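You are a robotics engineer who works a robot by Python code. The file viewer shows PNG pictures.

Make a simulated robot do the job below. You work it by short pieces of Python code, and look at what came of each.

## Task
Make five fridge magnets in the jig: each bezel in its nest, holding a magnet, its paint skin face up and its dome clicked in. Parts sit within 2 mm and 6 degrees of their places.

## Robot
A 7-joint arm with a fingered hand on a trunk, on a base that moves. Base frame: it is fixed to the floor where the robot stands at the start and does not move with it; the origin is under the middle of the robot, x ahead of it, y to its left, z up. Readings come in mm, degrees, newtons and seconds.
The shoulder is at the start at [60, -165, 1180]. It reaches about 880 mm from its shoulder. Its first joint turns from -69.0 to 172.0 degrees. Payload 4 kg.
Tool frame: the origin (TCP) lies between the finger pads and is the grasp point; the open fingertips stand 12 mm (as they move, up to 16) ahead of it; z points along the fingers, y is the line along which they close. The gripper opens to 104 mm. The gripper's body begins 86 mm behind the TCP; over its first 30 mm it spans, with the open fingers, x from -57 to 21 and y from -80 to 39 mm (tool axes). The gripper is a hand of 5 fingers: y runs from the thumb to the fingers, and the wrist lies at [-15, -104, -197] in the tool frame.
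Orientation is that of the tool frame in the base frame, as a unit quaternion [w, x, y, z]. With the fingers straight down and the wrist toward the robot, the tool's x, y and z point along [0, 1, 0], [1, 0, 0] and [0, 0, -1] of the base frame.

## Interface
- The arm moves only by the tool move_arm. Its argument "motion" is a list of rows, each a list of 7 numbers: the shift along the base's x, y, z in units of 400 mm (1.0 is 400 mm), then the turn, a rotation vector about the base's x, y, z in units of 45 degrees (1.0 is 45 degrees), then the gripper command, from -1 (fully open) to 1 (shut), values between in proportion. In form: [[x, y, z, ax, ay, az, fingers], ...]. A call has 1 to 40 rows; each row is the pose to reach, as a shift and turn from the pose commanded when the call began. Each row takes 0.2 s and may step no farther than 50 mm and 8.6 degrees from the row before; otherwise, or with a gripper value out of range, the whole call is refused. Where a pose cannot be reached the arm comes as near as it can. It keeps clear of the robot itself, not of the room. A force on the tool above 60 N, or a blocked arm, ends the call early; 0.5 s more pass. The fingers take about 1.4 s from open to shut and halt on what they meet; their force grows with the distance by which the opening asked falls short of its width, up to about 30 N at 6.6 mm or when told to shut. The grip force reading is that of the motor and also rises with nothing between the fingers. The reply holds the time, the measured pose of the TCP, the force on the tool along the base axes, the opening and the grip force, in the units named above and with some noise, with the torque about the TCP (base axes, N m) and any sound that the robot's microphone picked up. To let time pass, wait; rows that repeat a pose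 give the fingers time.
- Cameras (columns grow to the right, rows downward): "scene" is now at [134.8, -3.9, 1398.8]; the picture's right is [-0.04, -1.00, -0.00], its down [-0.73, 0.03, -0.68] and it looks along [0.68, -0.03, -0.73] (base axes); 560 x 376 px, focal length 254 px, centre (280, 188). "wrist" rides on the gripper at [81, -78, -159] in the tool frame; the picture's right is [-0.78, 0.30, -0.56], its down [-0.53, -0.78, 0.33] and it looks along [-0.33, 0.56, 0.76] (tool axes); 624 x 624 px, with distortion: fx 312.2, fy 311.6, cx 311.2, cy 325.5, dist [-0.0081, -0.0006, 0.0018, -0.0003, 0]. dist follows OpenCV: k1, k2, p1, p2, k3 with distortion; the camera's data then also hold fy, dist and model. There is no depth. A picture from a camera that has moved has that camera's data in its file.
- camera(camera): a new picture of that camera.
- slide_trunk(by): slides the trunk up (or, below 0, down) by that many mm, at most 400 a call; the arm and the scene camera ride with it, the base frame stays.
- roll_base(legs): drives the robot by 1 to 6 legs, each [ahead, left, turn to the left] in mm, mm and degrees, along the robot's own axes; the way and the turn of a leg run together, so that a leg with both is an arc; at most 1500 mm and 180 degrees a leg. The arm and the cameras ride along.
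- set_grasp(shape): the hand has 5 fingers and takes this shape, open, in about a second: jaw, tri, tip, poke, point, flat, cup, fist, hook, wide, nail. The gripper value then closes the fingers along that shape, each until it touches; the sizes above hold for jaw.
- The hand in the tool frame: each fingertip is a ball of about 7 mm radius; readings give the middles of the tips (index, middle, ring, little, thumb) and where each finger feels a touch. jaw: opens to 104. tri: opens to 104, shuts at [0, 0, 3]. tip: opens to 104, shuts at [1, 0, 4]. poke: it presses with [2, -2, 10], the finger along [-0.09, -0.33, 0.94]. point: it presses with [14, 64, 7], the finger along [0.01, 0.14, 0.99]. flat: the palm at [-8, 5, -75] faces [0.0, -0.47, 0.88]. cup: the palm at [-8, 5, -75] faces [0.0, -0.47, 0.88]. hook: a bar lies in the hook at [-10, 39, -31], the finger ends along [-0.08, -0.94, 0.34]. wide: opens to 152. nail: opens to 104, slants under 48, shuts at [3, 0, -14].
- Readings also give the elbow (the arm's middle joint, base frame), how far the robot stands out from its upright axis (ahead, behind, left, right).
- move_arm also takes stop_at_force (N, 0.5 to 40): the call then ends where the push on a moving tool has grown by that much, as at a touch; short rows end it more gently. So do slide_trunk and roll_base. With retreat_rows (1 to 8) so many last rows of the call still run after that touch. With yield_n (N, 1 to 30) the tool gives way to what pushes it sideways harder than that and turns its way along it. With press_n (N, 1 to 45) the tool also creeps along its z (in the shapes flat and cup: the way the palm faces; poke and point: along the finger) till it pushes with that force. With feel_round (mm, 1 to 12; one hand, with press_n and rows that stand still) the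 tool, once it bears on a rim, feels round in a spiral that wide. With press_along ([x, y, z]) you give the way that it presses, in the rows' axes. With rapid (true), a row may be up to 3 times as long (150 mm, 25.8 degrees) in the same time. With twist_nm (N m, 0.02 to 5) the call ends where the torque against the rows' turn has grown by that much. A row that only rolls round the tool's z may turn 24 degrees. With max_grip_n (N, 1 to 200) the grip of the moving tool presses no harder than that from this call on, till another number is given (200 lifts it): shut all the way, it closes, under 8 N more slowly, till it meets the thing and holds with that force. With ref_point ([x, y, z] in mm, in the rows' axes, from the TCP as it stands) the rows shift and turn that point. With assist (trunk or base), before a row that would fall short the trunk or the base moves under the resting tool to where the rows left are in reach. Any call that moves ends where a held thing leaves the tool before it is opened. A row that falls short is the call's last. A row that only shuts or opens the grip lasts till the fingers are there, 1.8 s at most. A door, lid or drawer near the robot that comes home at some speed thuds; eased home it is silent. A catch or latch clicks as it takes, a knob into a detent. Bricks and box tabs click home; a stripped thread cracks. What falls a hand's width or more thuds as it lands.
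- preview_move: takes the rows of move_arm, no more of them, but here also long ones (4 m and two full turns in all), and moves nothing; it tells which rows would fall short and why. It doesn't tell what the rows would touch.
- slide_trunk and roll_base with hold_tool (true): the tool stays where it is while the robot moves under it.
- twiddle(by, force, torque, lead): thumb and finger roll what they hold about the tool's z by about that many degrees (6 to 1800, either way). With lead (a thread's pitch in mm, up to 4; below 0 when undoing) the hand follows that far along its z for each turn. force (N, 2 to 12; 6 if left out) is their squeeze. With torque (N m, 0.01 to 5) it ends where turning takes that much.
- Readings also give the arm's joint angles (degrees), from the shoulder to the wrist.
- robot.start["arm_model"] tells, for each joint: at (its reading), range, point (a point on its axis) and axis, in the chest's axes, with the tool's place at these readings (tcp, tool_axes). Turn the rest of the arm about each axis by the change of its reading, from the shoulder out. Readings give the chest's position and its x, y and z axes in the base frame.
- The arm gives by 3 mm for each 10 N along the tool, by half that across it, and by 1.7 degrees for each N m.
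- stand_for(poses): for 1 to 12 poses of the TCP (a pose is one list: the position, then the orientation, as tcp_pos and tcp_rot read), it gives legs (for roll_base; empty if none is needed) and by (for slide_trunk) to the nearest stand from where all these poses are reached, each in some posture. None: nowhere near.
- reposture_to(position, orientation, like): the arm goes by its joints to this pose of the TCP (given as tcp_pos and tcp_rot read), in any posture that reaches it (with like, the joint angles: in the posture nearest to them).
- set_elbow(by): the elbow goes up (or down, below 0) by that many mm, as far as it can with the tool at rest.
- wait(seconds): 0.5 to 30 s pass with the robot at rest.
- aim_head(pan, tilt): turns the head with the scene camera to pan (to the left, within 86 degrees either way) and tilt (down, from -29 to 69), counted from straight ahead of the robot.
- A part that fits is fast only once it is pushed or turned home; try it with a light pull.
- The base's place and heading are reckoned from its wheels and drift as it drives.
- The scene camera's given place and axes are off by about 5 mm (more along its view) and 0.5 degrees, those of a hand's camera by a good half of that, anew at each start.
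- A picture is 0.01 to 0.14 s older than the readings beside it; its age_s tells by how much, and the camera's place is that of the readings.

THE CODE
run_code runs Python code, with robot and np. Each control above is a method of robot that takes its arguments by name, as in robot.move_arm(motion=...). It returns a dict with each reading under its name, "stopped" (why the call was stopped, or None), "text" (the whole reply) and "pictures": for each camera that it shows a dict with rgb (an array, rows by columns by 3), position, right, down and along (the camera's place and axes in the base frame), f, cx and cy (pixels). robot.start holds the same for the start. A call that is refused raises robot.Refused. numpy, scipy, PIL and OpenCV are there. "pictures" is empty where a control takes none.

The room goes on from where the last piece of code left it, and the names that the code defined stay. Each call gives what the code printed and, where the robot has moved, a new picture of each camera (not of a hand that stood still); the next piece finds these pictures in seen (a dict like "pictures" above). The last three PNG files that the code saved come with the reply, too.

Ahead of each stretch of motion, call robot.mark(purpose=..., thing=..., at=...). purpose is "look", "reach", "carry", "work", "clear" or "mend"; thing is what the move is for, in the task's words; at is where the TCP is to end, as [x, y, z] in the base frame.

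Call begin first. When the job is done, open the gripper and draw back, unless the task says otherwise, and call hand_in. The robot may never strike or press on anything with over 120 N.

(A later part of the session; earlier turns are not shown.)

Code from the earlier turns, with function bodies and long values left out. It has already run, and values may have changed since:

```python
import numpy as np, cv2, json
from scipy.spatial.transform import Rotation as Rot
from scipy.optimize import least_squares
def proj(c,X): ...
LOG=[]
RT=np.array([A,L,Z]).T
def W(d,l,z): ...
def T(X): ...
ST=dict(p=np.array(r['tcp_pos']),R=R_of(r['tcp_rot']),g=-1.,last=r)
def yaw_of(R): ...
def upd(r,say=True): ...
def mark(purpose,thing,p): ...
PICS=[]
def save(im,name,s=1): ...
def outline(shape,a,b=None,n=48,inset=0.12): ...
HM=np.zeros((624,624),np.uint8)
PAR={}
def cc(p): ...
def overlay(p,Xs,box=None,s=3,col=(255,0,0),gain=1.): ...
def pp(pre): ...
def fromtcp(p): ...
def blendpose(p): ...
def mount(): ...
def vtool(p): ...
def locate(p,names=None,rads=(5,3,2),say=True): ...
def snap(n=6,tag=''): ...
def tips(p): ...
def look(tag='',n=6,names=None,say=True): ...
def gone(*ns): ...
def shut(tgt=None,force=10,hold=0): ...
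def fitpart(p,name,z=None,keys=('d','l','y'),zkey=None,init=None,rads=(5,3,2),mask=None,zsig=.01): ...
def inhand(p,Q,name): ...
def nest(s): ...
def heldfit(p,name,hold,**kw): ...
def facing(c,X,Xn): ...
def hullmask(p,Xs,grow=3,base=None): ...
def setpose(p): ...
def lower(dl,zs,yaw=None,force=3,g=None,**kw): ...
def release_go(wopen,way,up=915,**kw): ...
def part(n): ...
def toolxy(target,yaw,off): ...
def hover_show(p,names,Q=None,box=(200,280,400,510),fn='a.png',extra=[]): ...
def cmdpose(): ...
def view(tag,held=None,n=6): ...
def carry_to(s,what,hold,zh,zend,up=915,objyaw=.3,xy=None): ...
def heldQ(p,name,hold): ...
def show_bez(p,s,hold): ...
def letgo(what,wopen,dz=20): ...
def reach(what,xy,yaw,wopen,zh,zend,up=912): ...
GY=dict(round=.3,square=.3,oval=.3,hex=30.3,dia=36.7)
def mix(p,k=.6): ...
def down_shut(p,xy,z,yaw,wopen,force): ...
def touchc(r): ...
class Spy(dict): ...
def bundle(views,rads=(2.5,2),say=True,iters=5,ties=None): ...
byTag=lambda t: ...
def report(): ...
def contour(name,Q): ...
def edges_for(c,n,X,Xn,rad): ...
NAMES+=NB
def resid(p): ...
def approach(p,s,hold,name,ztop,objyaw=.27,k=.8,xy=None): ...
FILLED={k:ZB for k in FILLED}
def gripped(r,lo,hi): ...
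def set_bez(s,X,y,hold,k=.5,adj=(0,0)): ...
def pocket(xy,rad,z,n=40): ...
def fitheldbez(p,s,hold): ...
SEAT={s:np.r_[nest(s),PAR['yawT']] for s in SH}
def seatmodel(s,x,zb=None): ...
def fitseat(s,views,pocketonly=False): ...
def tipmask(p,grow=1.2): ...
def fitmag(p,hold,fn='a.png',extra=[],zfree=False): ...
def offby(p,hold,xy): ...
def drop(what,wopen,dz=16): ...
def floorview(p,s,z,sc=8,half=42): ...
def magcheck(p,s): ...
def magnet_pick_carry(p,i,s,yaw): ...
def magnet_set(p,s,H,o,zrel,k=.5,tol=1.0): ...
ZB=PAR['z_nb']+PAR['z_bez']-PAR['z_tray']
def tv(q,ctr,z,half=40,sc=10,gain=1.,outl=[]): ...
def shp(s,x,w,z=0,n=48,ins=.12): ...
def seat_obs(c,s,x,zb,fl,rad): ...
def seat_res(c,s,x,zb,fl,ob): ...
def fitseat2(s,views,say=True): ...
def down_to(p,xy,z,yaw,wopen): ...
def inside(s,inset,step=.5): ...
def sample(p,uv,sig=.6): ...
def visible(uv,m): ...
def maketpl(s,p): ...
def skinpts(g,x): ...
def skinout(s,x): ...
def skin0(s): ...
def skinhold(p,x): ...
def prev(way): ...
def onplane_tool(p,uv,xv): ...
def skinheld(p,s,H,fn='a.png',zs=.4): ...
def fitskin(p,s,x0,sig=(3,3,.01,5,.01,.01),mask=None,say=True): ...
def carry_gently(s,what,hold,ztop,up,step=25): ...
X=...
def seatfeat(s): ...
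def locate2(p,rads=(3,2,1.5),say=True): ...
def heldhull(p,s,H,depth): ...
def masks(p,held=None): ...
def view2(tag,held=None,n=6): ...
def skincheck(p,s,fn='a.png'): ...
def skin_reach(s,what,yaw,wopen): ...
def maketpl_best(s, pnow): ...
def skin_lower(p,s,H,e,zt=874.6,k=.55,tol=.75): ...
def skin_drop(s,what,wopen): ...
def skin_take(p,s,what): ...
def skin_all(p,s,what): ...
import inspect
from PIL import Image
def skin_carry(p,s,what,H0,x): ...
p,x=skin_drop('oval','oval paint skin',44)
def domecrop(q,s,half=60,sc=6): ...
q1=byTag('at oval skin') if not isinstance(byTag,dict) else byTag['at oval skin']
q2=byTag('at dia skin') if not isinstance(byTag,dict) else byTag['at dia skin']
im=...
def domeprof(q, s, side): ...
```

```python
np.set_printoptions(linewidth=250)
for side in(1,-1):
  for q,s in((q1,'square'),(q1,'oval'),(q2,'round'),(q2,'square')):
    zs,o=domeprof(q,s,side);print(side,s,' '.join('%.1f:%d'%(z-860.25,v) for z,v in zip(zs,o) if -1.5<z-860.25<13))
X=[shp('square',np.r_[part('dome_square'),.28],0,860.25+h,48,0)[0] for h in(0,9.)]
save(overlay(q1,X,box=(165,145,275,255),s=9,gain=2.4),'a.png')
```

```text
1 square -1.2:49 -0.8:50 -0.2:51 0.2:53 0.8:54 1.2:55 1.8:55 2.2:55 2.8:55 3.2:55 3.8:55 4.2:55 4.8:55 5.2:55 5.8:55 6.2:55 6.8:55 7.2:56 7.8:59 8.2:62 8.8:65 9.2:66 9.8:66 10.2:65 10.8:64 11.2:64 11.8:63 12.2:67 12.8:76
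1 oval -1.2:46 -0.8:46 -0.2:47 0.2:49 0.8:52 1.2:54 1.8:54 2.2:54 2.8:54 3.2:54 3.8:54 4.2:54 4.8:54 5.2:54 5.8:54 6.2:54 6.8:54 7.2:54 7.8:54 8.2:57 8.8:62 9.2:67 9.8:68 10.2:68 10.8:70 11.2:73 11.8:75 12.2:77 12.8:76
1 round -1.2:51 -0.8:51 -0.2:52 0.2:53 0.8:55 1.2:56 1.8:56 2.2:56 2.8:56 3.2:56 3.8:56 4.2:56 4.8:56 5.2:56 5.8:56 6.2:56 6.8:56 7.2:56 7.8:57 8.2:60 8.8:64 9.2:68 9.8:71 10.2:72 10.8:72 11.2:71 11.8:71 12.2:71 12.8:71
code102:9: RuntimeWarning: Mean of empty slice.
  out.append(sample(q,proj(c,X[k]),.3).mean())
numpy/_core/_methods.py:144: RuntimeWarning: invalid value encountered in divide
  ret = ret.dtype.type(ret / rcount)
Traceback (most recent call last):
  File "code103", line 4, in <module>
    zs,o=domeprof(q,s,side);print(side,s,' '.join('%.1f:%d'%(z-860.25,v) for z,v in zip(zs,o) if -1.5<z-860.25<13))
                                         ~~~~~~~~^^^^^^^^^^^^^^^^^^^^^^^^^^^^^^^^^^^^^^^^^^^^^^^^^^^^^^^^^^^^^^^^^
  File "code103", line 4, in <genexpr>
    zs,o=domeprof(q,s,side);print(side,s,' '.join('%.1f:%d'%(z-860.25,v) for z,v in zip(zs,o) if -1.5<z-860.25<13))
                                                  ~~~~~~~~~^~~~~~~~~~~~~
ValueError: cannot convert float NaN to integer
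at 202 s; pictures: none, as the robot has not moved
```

```python
for r in LOG:
    tc=r.get('touch')
    if tc and r['shape']!='nail':
        f=np.array(r['fingertips'])
        print(r['time'],r['shape'],np.round(T(r['tcp_pos']),1),'w',r['width'],'g',r['gripper_force'],'dist %.1f'%np.linalg.norm(f[0]-f[4]),f[0],f[4],'touch',tc[0],tc[4],'F',r['wrist_force'][2])
```

```text
17.9 tip [722.6 182.2 874.7] w 48.2 g 10.3 dist 65.1 [-0.5 30.5  3.9] [ -0.2 -34.6   2.7] touch [0.1, 27.3, 4.1] [-0.2, -28.5, 3.4] F -0.3
21.8 tip [396.5 481.  890.5] w 47.5 g 10.2 dist 64.6 [-0.5 30.5  3.9] [ -0.5 -34.1   3.1] touch [-0.2, 26.9, 3.4] [-1.4, -27.9, 3.5] F -1.4
24.6 tip [395.6 479.4 881. ] w 47.3 g 10.2 dist 63.5 [-0.5 30.5  3.9] [  0.6 -33.    3.6] touch [-0.2, 27.2, 3.9] [0.2, -28.2, 3.1] F -0.3
32.2 tip [722.5 481.3 874.4] w 43.6 g 9.5 dist 59.3 [ 1.  28.5  4. ] [  0.1 -30.8   3.3] touch [1.3, 23.9, 4.7] [-0.2, -26.4, 3.0] F 0.6
35.6 tip [397.2 378.6 890.1] w 43.7 g 10.1 dist 59.3 [-0.4 28.5  3.5] [  0.1 -30.8   3.3] touch [0.1, 24.3, 3.8] [-0.4, -25.7, 3.2] F -0.5
37.9 tip [396.7 379.6 880.1] w 43.5 g 10.1 dist 59.3 [-0.4 28.5  3.5] [  0.1 -30.8   3.3] touch [0.6, 24.6, 3.9] [0.6, -26.4, 2.3] F 2.1
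45.3 tip [723.9 382.2 874. ] w 40.6 g 10.3 dist 56.2 [-0.7 26.7  4.5] [  0.4 -29.5   2.8] touch [-1.2, 23.0, 3.8] [-0.4, -24.7, 3.0] F 0.6
49.0 tip [395.2  80.5 890.4] w 39.8 g 9.9 dist 57.2 [ 0.3 26.8  3.4] [ -0.8 -30.4   2.5] touch [0.3, 21.6, 4.6] [-0.2, -24.8, 3.1] F -0.3
49.8 tip [399.6  82.5 886.7] w 39.8 g 10.6 dist 57.2 [ 0.3 26.8  3.4] [ -0.8 -30.4   2.5] touch [-0.1, 22.0, 4.0] [-0.1, -25.3, 2.6] F -1.2
51.4 tip [400.2  82.3 882.7] w 39.5 g 10.3 dist 55.8 [-0.9 25.4  4. ] [ -0.8 -30.4   2.5] touch [-0.3, 21.5, 4.5] [-0.8, -25.3, 2.8] F 0.1
53.6 tip [399.9  80.9 878.9] w 40.1 g 9.9 dist 55.7 [-0.9 25.4  4. ] [ -0.1 -30.3   3.4] touch [0.2, 22.7, 5.1] [0.3, -25.3, 3.3] F 1.4
61.1 tip [725.3  81.8 874.3] w 46.1 g 10.3 dist 62.0 [-0.4 29.   3.9] [ -0.6 -33.    2.7] touch [0.4, 24.7, 4.3] [-0.7, -26.2, 3.1] F -0.4
64.4 tip [398.9 182.7 887.9] w 45.7 g 10.0 dist 62.0 [-0.4 29.   3.9] [ -0.6 -33.    2.7] touch [0.0, 25.3, 4.0] [0.2, -28.2, 3.8] F -0.5
66.6 tip [396.9 182.4 880. ] w 45.7 g 9.4 dist 62.0 [-0.4 29.   3.9] [ -0.6 -33.    2.7] touch [-0.2, 24.6, 3.9] [0.2, -28.2, 3.0] F 0.9
73.8 tip [723.2 282.1 874. ] w 41.1 g 9.5 dist 55.7 [ 0.1 27.1  3.7] [  0.  -28.6   3.2] touch [-0.3, 23.0, 4.1] [0.1, -23.8, 2.8] F 0.7
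76.5 tip [396.  279.9 890.7] w 41.1 g 10.5 dist 55.7 [ 0.1 27.1  3.7] [  0.  -28.6   3.2] touch [-0.7, 22.6, 3.7] [0.1, -23.6, 3.7] F -0.2
79.1 tip [398.  281.4 880.3] w 41.3 g 10.3 dist 57.2 [ 0.1 27.1  3.7] [  0.1 -30.1   3.3] touch [0.3, 22.3, 4.2] [0.4, -23.9, 2.8] F 1.5
85.4 tip [494.2 281.3 873.5] w 16.7 g 4.9 dist 29.8 [-0.4 15.1  4.2] [ -0.5 -14.7   3. ] touch [-0.6, 10.3, 3.2] [-0.3, -9.3, 3.1] F -1.0
87.0 tip [396.1 279.8 893.6] w 16.6 g 4.9 dist 29.8 [-0.4 15.1  4.2] [ -0.5 -14.7   3. ] touch [0.1, 10.1, 3.6] [-0.2, -9.0, 3.4] F 0.3
88.1 tip [396.5 281.9 887. ] w 16.6 g 4.9 dist 29.8 [-0.4 15.1  4.2] [ -0.5 -14.7   3. ] touch [0.6, 10.8, 4.0] [-1.1, -8.2, 2.7] F -0.2
88.8 tip [395.4 280.8 885.9] w 16.6 g 5.2 dist 29.8 [-0.4 15.1  4.2] [ -0.5 -14.7   3. ] touch [0.0, 10.2, 3.7] [0.2, -9.1, 3.1] F 0.1
95.0 tip [493.1 380.7 874.6] w 18.5 g 4.6 dist 29.8 [ 0.2 14.4  3.9] [  0.  -15.4   2.2] touch [0.7, 9.3, 4.6] [1.0, -9.9, 4.0] F 0.1
96.4 tip [397.4 380.7 891.8] w 16.7 g 4.7 dist 30.4 [ 0.2 14.4  3.9] [ -0.2 -16.    3.4] touch [-0.4, 9.2, 3.5] [-0.4, -9.9, 4.4] F -0.3
103.1 tip [492.  480.3 874.3] w 13.7 g 6.2 dist 29.2 [-0.1 13.1  4.2] [ -0.1 -16.1   3.2] touch [1.0, 8.6, 4.4] [0.1, -11.3, 3.2] F 0.2
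104.5 tip [394.6 479.5 890.5] w 14.2 g 6.2 dist 28.9 [ 0.8 12.8  4. ] [ -0.1 -16.1   3.2] touch [1.9, 9.4, 3.9] [0.4, -10.7, 2.9] F 0.1
105.8 tip [395.6 480.  886. ] w 12.6 g 5.7 dist 31.4 [-0.4 14.5  4.8] [  2.  -16.8   3.4] touch [0.9, 8.3, 3.9] [-0.3, -9.4, 3.1] F -0.1
112.0 tip [494.7 180.4 873.2] w 15.1 g 5.7 dist 30.2 [ 0.1 14.9  4.6] [  0.3 -15.3   3.2] touch [-0.1, 10.1, 3.5] [0.5, -8.2, 3.5] F 0.5
113.4 tip [395.9 180.1 890.3] w 14.9 g 6.1 dist 30.2 [ 0.1 14.9  4.6] [  0.3 -15.3   3.2] touch [-0.2, 10.2, 3.3] [1.2, -9.3, 2.5] F -0.1
114.5 tip [395.1 179.3 884.9] w 14.9 g 6.0 dist 30.2 [ 0.1 14.9  4.6] [  0.3 -15.3   3.2] touch [-0.2, 10.4, 4.3] [1.6, -8.5, 2.4] F -0.3
120.2 tip [493.7  81.4 873. ] w 14.3 g 5.9 dist 28.8 [ 1.2 13.   3.5] [  0.  -15.8   3.3] touch [0.0, 10.0, 4.4] [-2.0, -9.4, 3.1] F -0.1
121.8 tip [395.6  82.  891. ] w 12.7 g 3.4 dist 29.3 [-0.4 14.5  4.6] [  1.2 -14.7   3.3] touch [-1.0, 10.3, 3.8] [-0.2, -8.7, 2.5] F -0.4
122.7 tip [395.6  82.2 885.7] w 13.3 g 4.3 dist 30.6 [ 0.4 14.8  3.3] [  0.1 -15.8   2.5] touch [-0.9, 9.7, 3.8] [-0.6, -10.2, 2.9] F -0.9
128.9 tip [560.3  81.7 872.2] w 40.1 g 4.5 dist 54.2 [ 0.2 26.1  4.6] [ -0.1 -28.1   2.9] touch [-0.2, 20.9, 3.8] [0.1, -22.1, 4.2] F 1.1
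at 202 s; pictures: none, as the robot has not moved
```

```python
print(NAMES)
ZD=3.25   # dome's bottom lies this far behind the TCP
HD=8.2
WOP=dict(square=46,oval=44,round=49,dia=44,hex=47)
def dome0(s): return np.r_[part('dome_'+s),PAR['z_mat'],PAR['dome_%s_y'%s]]
def domeout(s,x,hs=(0,HD),w=0): return [shp(s,[x[0],x[1],x[3]],w,x[2]+h,48,.05)[0] for h in hs]
def dome_reach(s):
    what={'dia':'diamond'}.get(s,s)+' dome';yaw=GY[s]
    b=toolxy(part('dome_'+s),yaw,[.6,-.3])
    r=reach(what,b,yaw,WOP[s],872,PAR['z_mat']-ZD,up=896)
    p=view2('above %s dome'%s);print(b)
    save(overlay(p,domeout(s,dome0(s)),box=(215,310,375,480),s=6,gain=2.2),'a.png');return p,b
p,b=dome_reach('square')
Q=fitpart(p,'dome_square',mask=p['mask2']);print(dome0('square'))
```

```text
['mat', 'tray', 'nest_round', 'nest_square', 'nest_oval', 'nest_hex', 'nest_dia', 'nestin_round', 'nestin_square', 'nestin_oval', 'nestin_hex', 'nestin_dia', 'dome_round', 'dome_square', 'dome_oval', 'dome_hex', 'dome_dia', 'domeb_round', 'domeb_square', 'domeb_oval', 'domeb_hex', 'domeb_dia', 'nestb_round', 'nestb_square', 'nestb_oval', 'nestb_hex', 'nestb_dia']
t 204.1 stop: None | tcp [640.22 381.16 871.9 ] yaw 0.30 tilt [0. 0.] F [-0.31  0.19  0.7 ] w 46.2 g 0.0 tips [0.4, 29.5, -13.9] [0.9, -31.6, -15.3]
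   >> joints allow a turn about the tool's z of: [90.0, -40.0]
seen tool [638.83 380.51 872.34] yaw 0.26 tilt [-0.05  0.01] n 230 0 med 0.07 xv [-0.02 -0.03  0.05  0.59  0.8  -0.89]
   seen-cmd [ 0.35 -0.69  0.52]
[638.03 381.02]
dome_square fit [637.7  381.71   0.25 860.25] n 29 med 0.06
[637.73 381.62 860.25   0.28]
at 204 s; pictures: scene, wrist, a.png
```

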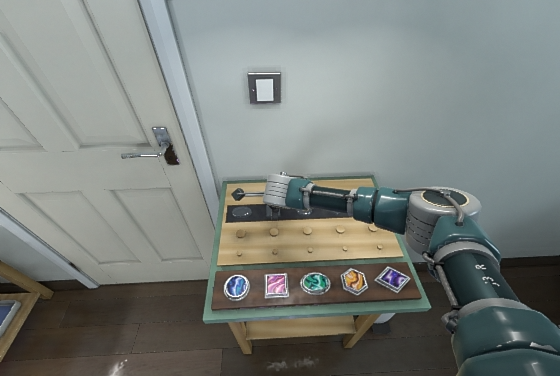

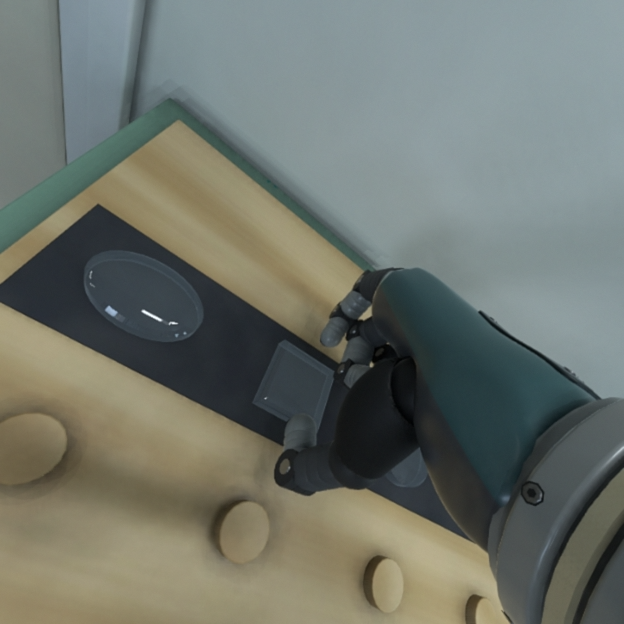

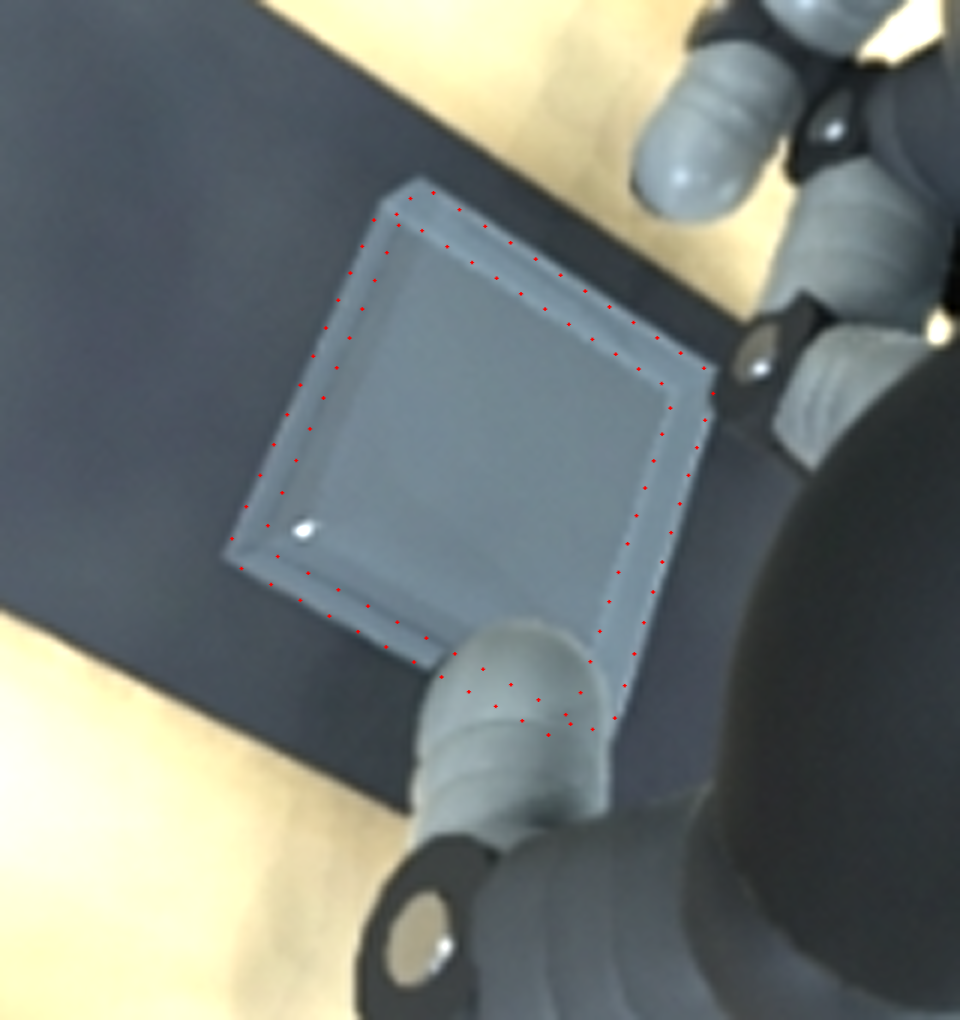

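```python
def dname(s): return {'dia':'diamond'}.get(s,s)+' dome'
def dome_grip(p,s,b,force=10):
    yaw=GY[s]
    r=down_to(p,b,PAR['z_mat']-ZD,yaw,WOP[s])
    p=view2('at %s dome'%s);Q=fitpart(p,'dome_'+s,mask=p['mask2']);h=inhand(p,Q,'dome_'+s)[0];print('dome in tool',h)
    t,Rm=vtool(p);err=h-[.6,-.3,-ZD];tgt=None
    if abs(err[2])>1. or np.linalg.norm(err[:2])>1.5: tgt=T(t+Rm@(err*[.6,.6,.85]));setpose(p)
    r=shut(tgt,force);gone('dome_'+s,'domeb_'+s)
    H=(np.array([.6,-.3,-ZD]),PAR['yawT']-yaw_of(ST['R']))
    pg=view2('gripped %s dome'%s,(s,H,(0,10)))
    Q=fitpart(pg,'dome_'+s,mask=HM|tipmask(pg,1.5));H=inhand(pg,Q,'dome_'+s);print('hold',H,r.get('touch'))
    x=np.r_[Q['dome_%s_d'%s],Q['dome_%s_l'%s],Q['z_mat'],Q['dome_%s_y'%s]]
    save(overlay(pg,domeout(s,x,(0,9.)),box=(215,310,375,480),s=6,gain=2.2),'a.png')
    return pg,H,r
s='square';pg,H,r=dome_grip(p,s,b)
```

```text
t 205.0 stop: None | tcp [638.22 381.88 856.  ] yaw 0.30 tilt [0. 0.] F [ 0.4  -0.14  0.3 ] w 46.2 g 0.0 tips [0.4, 29.5, -13.9] [0.9, -31.6, -15.3]
   >> joints allow a turn about the tool's z of: [90.0, -40.0]
seen tool [637.53 382.1  856.05] yaw 0.30 tilt [-0.02  0.04] n 213 0 med 0.08 xv [ 0.02 -0.05  0.01 -0.01  0.14 -0.46]
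   seen-cmd [-0.38  0.61 -0.67]
dome_square fit [637.59 381.68   0.17 860.25] n 17 med 0.08
dome in tool [-0.42  0.04 -4.22]
t 206.1 stop: None | tcp [638.35 381.83 856.2 ] yaw 0.30 tilt [0. 0.] F [ 0.32  0.48 -0.1 ] w 38.8 g 9.6 tips [2.0, 26.4, -13.9] [1.5, -27.1, -15.2]
   >> mean force: [-0.03, 0.44, 0.18]
   >> touch: [[0.2, 20.8, -12.2], -, -, -, [0.0, -22.0, -10.2]]
   >> joints allow a turn about the tool's z of: [90.0, -40.0]
seen tool [637.65 381.98 856.15] yaw 0.27 tilt [0.01 0.04] n 196 0 med 0.07 xv [ 0.03 -0.03  0.03 -0.11  0.19 -0.38]
   seen-cmd [ 0.47  0.62 -0.64]
dome_square fit [637.28 381.6   -0.21 860.25] n 16 med 0.10
hold (array([-0.39, -0.41, -4.15]), np.float64(-0.48753816883788625)) [[0.2, 20.8, -12.2], None, None, None, [0.0, -22.0, -10.2]]
at 206 s; pictures: scene, wrist, a.png
```

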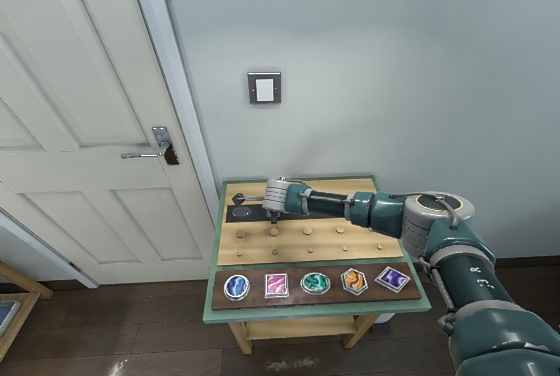

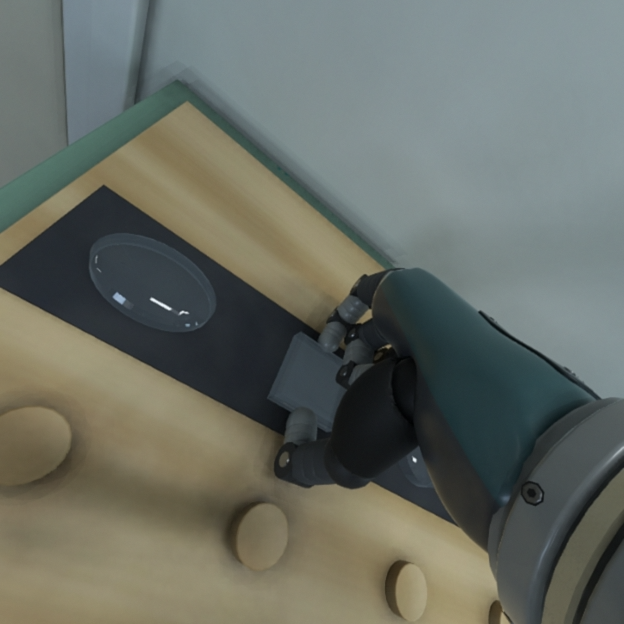

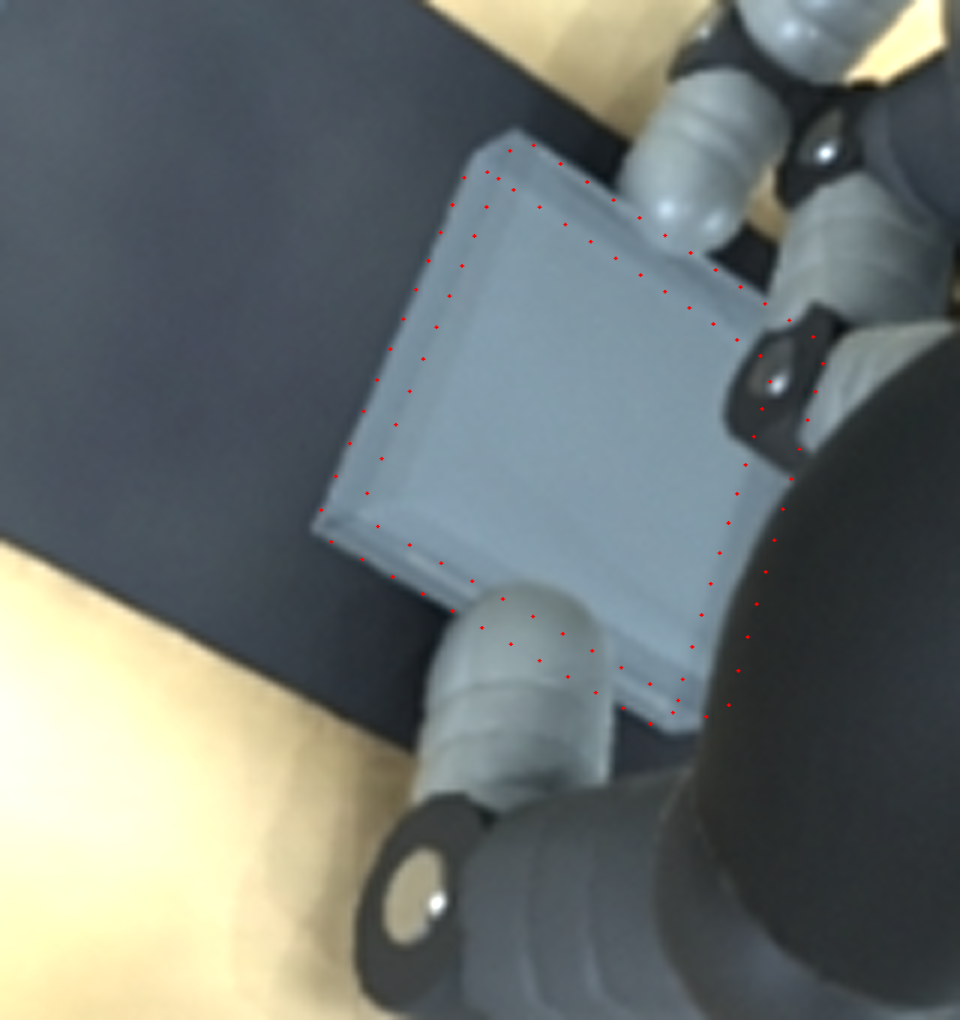

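```python
HS=9.0
def domesil(c,s,x,hs=None,w=0.):
    hs=HS if hs is None else hs
    o,nn=outline(s,PAR['dome_%s_a'%s]+w,PAR['dome_%s_b'%s]+w,120,.06)
    Rm=Rot.from_euler('zxy',[x[3],x[4],x[5]],degrees=True).as_matrix()
    f=lambda g,h:(np.c_[g,np.broadcast_to(h,len(g))]@Rm.T+x[:3])@RT.T
    B=f(o,0.);N=f(o+nn,0.)-B;near=((np.array(c['position'])-B)*N).sum(1)>0
    h=np.where(near,0.,hs);X=f(o,h);u=proj(c,X)
    tg=proj(c,f(o+np.c_[-nn[:,1],nn[:,0]]*.1,h))-u;tg/=np.linalg.norm(tg,axis=1)[:,None];n=np.c_[tg[:,1],-tg[:,0]]
    n*=np.sign(((proj(c,f(o+nn,h))-u)*n).sum(1))[:,None]
    return u,n,near,X
def fitdome(p,s,x0,sig=(3,3,.01,5,.01,.01),mask=None,rads=(3,1.5),say=True,free=False,thr=1.2):
    c=cc(p);x0=np.array(x0,float);x=np.r_[x0,HS,0.];X0=x.copy();m=HM if mask is None else mask
    sg=np.r_[sig,(2.,.5) if free else (.001,.001)]
    for rad in rads:
        u,n,near,_=domesil(c,s,x[:6],x[6],x[7]);ts=np.arange(-rad-1,rad+1.01,.25);tg=np.c_[-n[:,1],n[:,0]]
        P=np.mean([sample(p,(u[:,None]+n[:,None]*ts[None,:,None]+tg[:,None]*k).reshape(-1,2),.7)[:,2].reshape(len(u),-1) for k in(-1,0,1)],0)
        G=-np.gradient(P,.25,axis=1);j=G[:,4:-4].argmax(1)+4;i=np.arange(len(u))
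        ok=visible(u,m)&visible(u+n*2.5,m)&visible(u-n*2.5,m)&(G[i,j]>thr)&(G[i,j]>=G[i,j-1])&(G[i,j]>=G[i,j+1])
        dj=.5*(G[i,j-1]-G[i,j+1])/np.minimum(G[i,j-1]-2*G[i,j]+G[i,j+1],-1e-6);e=u+n*(ts[j]+np.clip(dj,-1,1)*.25)[:,None]
        def res(x,raw=False):
            u2,_,near2,_=domesil(c,s,x[:6],x[6],x[7]);d=(((u2-e)*n).sum(1)*(near2==near))[ok]
            if raw: return d
            d=d/.25;return np.r_[np.sign(d)*np.sqrt(np.log1p(d*d)),(x-X0)/sg]
        x=least_squares(res,x,x_scale=np.minimum(sg,1.)).x
    if say: print('dome',s,x if free else x[:6],'n',ok.sum(),'near',(ok&near).sum(),'med %.2f'%np.median(abs(res(x,True))))
    return x[:6]
for tag in('above square dome','at square dome'):
    q=byTag(tag)
    fitdome(q,'square',np.r_[dome0('square'),0,0],sig=(.01,.01,.01,.01,.01,.01),mask=q['mask2'],free=True)
    fitdome(q,'square',np.r_[dome0('square'),0,0],mask=q['mask2'])
    fitdome(q,'oval',np.r_[dome0('oval'),0,0],sig=(.01,.01,.01,.01,.01,.01),mask=q['mask2'],free=True)
x=fitdome(pg,'square',np.r_[dome0('square'),0,0],mask=HM|tipmask(pg,1.5));print(skinhold(pg,x))
```

```text
dome square [637.73 381.62 860.25   0.28   0.    -0.     9.47   0.11] n 65 near 45 med 0.05
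dome square [637.75 381.73 860.25   0.22   0.    -0.  ] n 66 near 45 med 0.14
dome oval [637.24 481.61 860.25   0.28   0.     0.     9.41   0.07] n 120 near 50 med 0.13
dome square [637.73 381.62 860.25   0.28   0.    -0.     9.34   0.1 ] n 43 near 42 med 0.05
dome square [637.6  381.71 860.25   0.22   0.    -0.  ] n 43 near 42 med 0.05
dome oval [637.24 481.61 860.25   0.28  -0.     0.     9.37   0.07] n 120 near 50 med 0.13
dome square [637.28 381.6  860.25  -0.15   0.    -0.  ] n 41 near 40 med 0.05
(array([-0.39, -0.41, -4.15]), np.float64(-0.42749570395120073))
at 206 s; pictures: none, as the robot has not moved
```

```python
HS=9.4
def domeheld(p,s,H,fn='a.png',sig=(1,1,.3,2,2,2)):
    t,Rm=vtool(p);x0=np.r_[T(t+Rm@H[0]),H[1]+yaw_of(Rot.from_matrix(Rm)),0,0]
    x=fitdome(p,s,x0,sig=sig,mask=tipmask(p,1.5)|HM,rads=(2,1.2));e=np.r_[x0[:2]-SEAT[s][:2],x0[3]-SEAT[s][2]]
    print('   moved in hand',x-x0,'| off (by hold)',e,'bottom z %.2f'%x0[2])
    if fn: save(overlay(p,[domesil(cc(p),s,x0)[3]],box=(215,310,375,480),s=6,gain=1.5),fn)
    return x,e,x0
def dome_lift(pg,s):
    x=fitdome(pg,s,np.r_[dome0(s),0,0],mask=HM|tipmask(pg,1.5));H=skinhold(pg,x);print('hold',H)
    n=toolxy(SEAT[s][:2],SEAT[s][2]-H[1],H[0]);mark('carry',dname(s),(n[0],n[1],874.5))
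    r=upd(robot.move_arm(motion=[[0.,0,z/400,0,0,0,1.] for z in(3,11,20,27,30)]))
    p=view2('%s dome lifted'%s,(s,H,(0,10)));x,e,x0=domeheld(p,s,H,'b.png')
    ok=r['stopped'] is None and abs(x[4:]).max()<4 and np.linalg.norm((x-x0)[:3])<1.
    return p,H,x,ok
def dome_carry(s,H):
    r=carry_gently(s,dname(s),H,883.5,891,step=28)
    if r['stopped']: return None,None
    p=view2('%s dome over bezel'%s,(s,H,(0,10)));x,e,x0=domeheld(p,s,H);return p,e
p,H,x,ok=dome_lift(pg,s);print(ok,skinhold(p,x))
if ok: p,e=dome_carry(s,H)
```

```text
dome square [637.28 381.6  860.25  -0.15   0.     0.  ] n 40 near 40 med 0.05
hold (array([-0.39, -0.41, -4.15]), np.float64(-0.4232895879046128))
t 207.5 stop: None | tcp [638.15 380.63 886.2 ] yaw 0.30 tilt [0.16 0.04] F [-0.13  0.27 -0.2 ] w 37.4 g 10.1 tips [2.0, 26.4, -13.9] [1.5, -27.1, -15.2]
   >> touch: [[-0.4, 20.4, -10.6], -, -, -, [-2.0, -21.9, -9.8]]
   >> joints allow a turn about the tool's z of: [90.0, -40.0]
seen tool [637.8  381.6  886.47] yaw 0.21 tilt [0.08 0.12] n 207 0 med 0.10 xv [ 0.03 -0.04  0.1  -0.25 -0.37 -1.05]
   seen-cmd [ 0.54  0.75 -0.31]
dome square [637.42 381.16 890.58  -0.14  -0.37  -0.37] n 40 near 40 med 0.07
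   moved in hand [ 0.03 -0.05  0.    0.07 -0.37 -0.37] | off (by hold) [241.81   0.47   0.02] bottom z 890.58
True (array([-0.44, -0.39, -4.15]), np.float64(-0.3545709504804353))
t 209.9 stop: None | tcp [395.85 381.68 878.8 ] yaw 0.23 tilt [0.16 0.04] F [-0.4   0.14  0.  ] w 37.4 g 9.6 tips [2.0, 26.4, -13.9] [1.5, -27.1, -15.2]
   >> touch: [[-0.3, 20.7, -11.4], -, -, -, [-0.6, -21.6, -10.3]]
   >> joints allow a turn about the tool's z of: [70.0, -80.0]
seen tool [395.46 382.02 879.49] yaw 0.21 tilt [0.08 0.02] n 372 45 med 0.10 xv [-0.04 -0.06  0.    0.1  -0.14 -1.26]
   seen-cmd [-0.53  0.87  0.16]
dome square [394.89 381.59 883.64  -0.3   -1.15  -0.37] n 41 near 40 med 0.08
   moved in hand [-0.14 -0.04 -0.02 -0.08 -1.15 -0.37] | off (by hold) [-0.55  0.88  0.02] bottom z 883.66
at 210 s; pictures: scene, wrist, b.png, a.png
```

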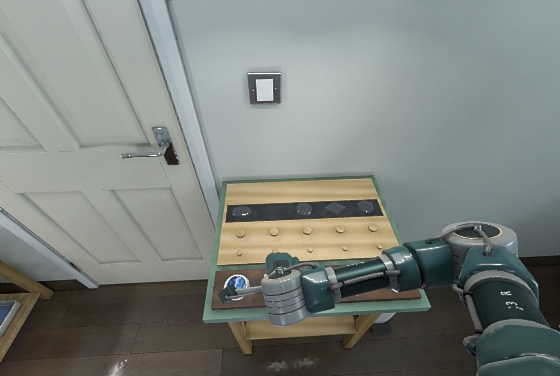

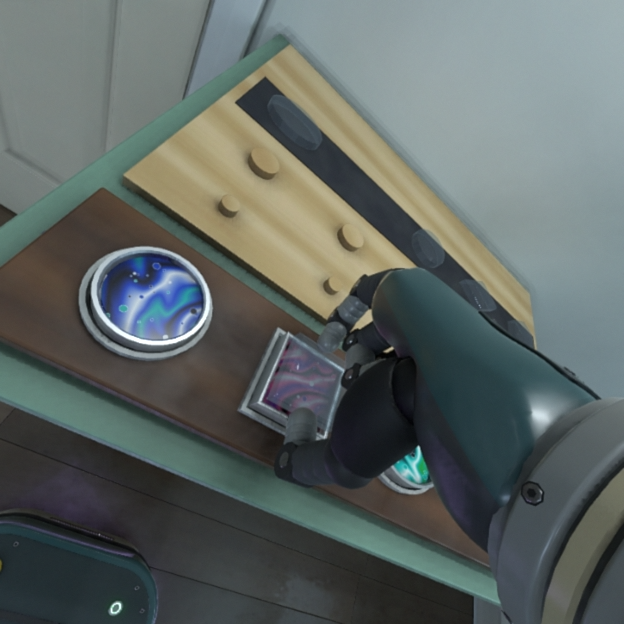

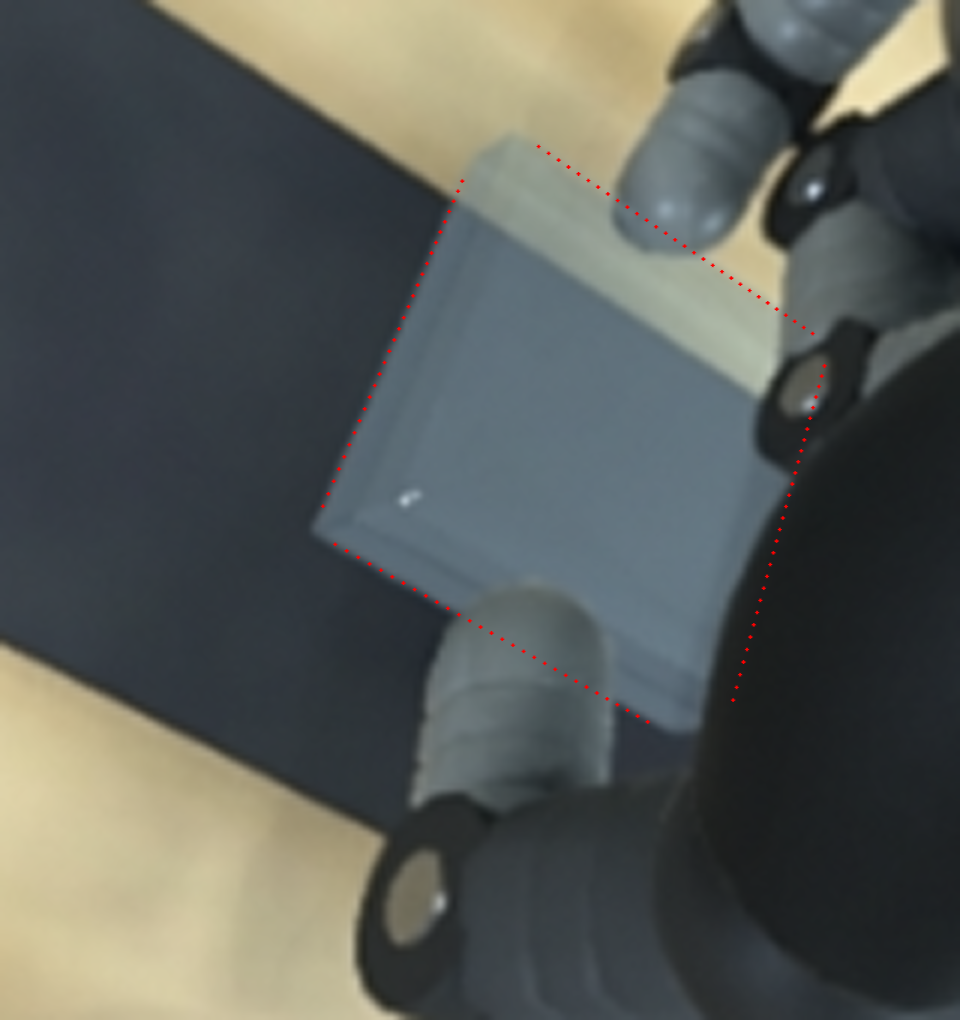

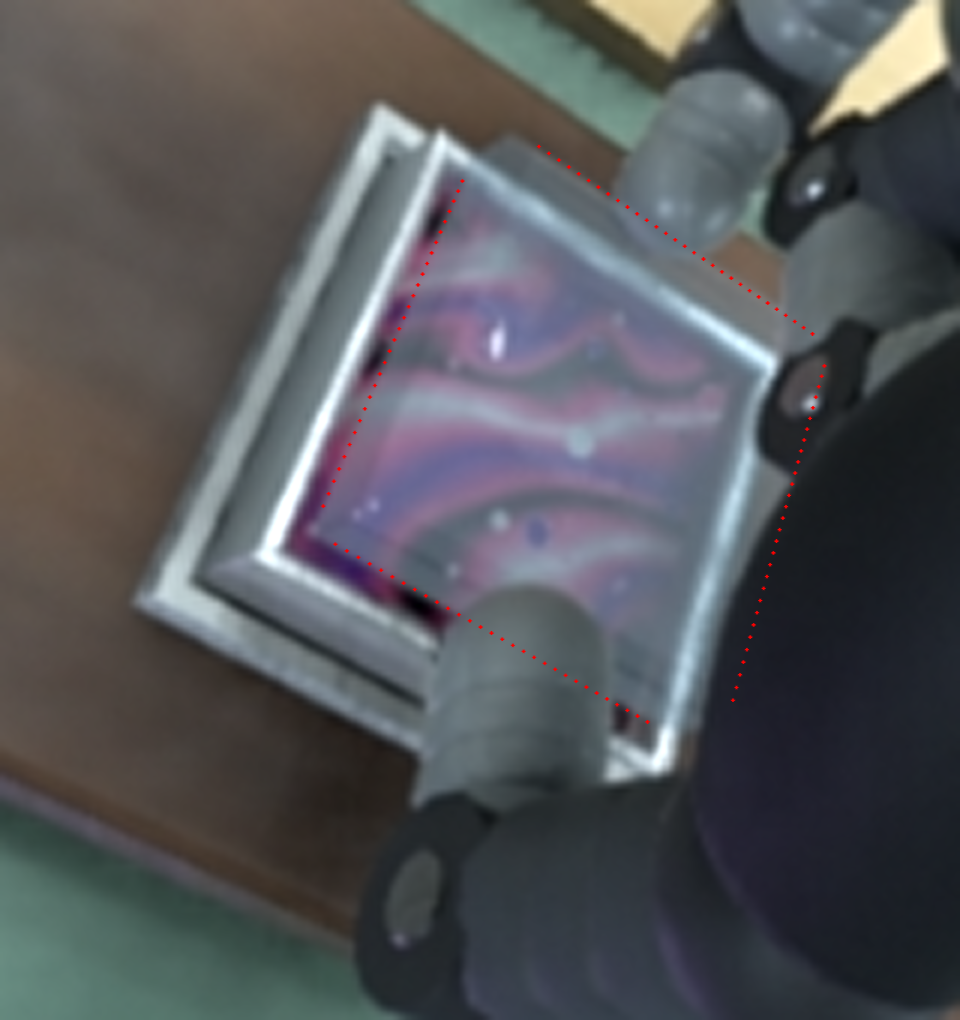

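```python
def dome_lower(p,s,H,e,zt=874.2,k=.6,tol=.8):
    here=T(ST['p']);kw={} if abs(e[2])<.6 or s=='round' else dict(yaw=yaw_of(ST['R'])-e[2])
    r=lower(here[:2]-e[:2]*k,[here[2]-1.5,(here[2]+zt)/2-.5,zt,zt],force=3,**kw)
    p=view2('%s dome low'%s,(s,H,(0,10)));x,e,x0=domeheld(p,s,H)
    return p,e,r
p,e,r=dome_lower(p,s,H,e)
```

```text
t 210.9 stop: None | tcp [396.22 381.85 874.6 ] yaw 0.30 tilt [0. 0.] F [ 0.6   0.61 -1.5 ] w 37.4 g 10.1 tips [2.0, 26.4, -13.9] [1.5, -27.1, -15.2]
   >> touch: [[0.2, 21.5, -11.0], -, -, -, [-0.8, -21.8, -9.9]]
   >> joints allow a turn about the tool's z of: [70.0, -80.0]
seen tool [396.18 381.13 874.53] yaw 0.28 tilt [-0.01  0.01] n 392 26 med 0.10 xv [-0.02  0.02  0.02  0.71  0.79 -0.32]
   seen-cmd [-0.12  0.51  0.44]
dome square [395.94 380.39 878.65  -0.03  -1.17  -1.32] n 39 near 39 med 0.07
   moved in hand [ 0.15 -0.38  0.02  0.12 -1.17 -1.32] | off (by hold) [0.2  0.02 0.08] bottom z 878.63
at 211 s; pictures: scene, wrist, a.png
```

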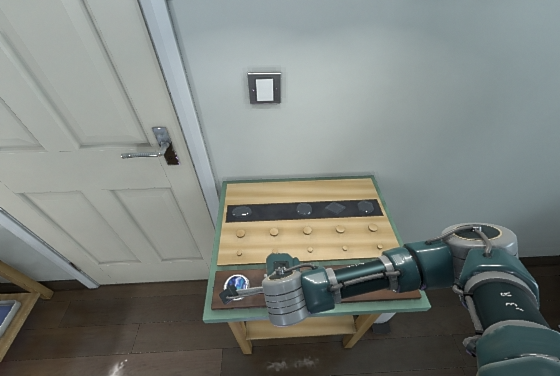

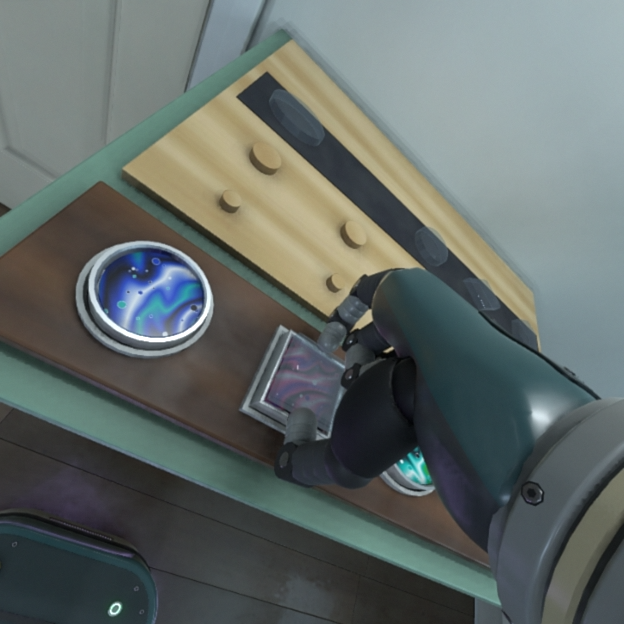

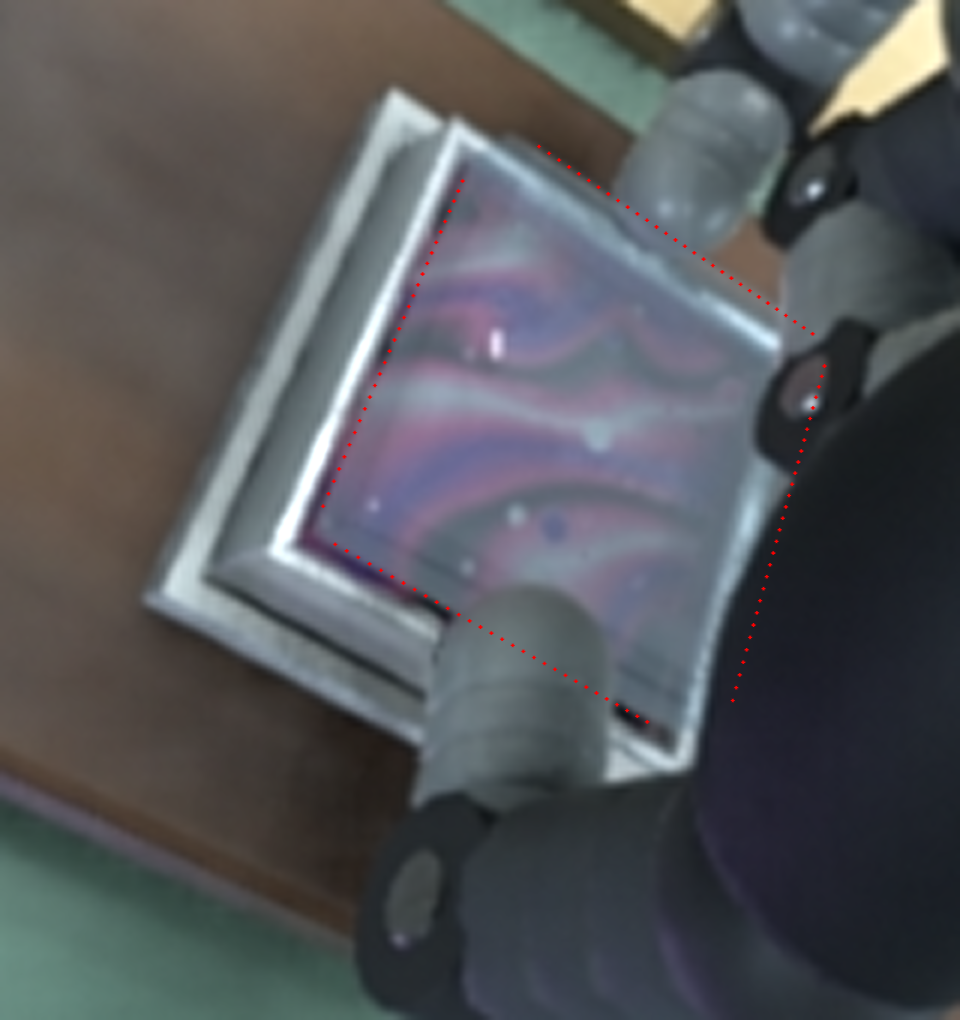

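```python
def domecheck(p,s,fn='c.png',z0=None,say=True):
    # height of a dome in its bezel, from the far top edge against the background; overlay for the eye
    c=cc(p);Xs=[]
    for zb in(ZB-4.85,ZB-2.):
        u,n,near,X=domesil(c,s,np.r_[SEAT[s][:2],zb,SEAT[s][2],0,0]);Xs.append(X[~near][::3])
    u=np.clip(proj(c,np.array([W(*SEAT[s][:2],ZB)]))[0].astype(int),70,554)
    if fn: save(np.hstack([np.array(overlay(p,k,box=(u[0]-65,u[1]-70,u[0]+65,u[1]+65),s=6,gain=1.5)) for k in([],Xs)]),fn)
def dome_drop(s):
    r=drop(dname(s),WOP[s],dz=22);FILLED[s]=887.;p=view2('after %s dome'%s);return p
p=dome_drop(s)
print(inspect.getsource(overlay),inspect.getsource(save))
domecheck(p,s)
```

```text
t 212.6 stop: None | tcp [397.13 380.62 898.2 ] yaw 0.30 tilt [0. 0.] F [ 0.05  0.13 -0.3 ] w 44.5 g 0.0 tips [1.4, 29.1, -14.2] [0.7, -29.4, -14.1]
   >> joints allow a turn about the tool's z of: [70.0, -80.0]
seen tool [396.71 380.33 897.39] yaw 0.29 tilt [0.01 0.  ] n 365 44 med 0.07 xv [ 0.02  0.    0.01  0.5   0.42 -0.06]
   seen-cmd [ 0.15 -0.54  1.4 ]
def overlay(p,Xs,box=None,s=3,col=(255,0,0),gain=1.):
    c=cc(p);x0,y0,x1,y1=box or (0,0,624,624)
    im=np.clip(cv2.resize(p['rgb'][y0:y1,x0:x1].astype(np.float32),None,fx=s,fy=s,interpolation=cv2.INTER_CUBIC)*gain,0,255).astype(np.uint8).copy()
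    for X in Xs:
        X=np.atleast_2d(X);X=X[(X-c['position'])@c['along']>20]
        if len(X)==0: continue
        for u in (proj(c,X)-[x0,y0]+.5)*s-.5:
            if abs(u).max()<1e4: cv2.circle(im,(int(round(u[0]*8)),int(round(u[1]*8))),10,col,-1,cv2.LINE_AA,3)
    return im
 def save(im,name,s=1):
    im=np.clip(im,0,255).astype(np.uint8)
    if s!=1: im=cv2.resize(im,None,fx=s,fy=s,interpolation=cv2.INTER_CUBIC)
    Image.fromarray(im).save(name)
at 213 s; pictures: scene, wrist, c.png
```

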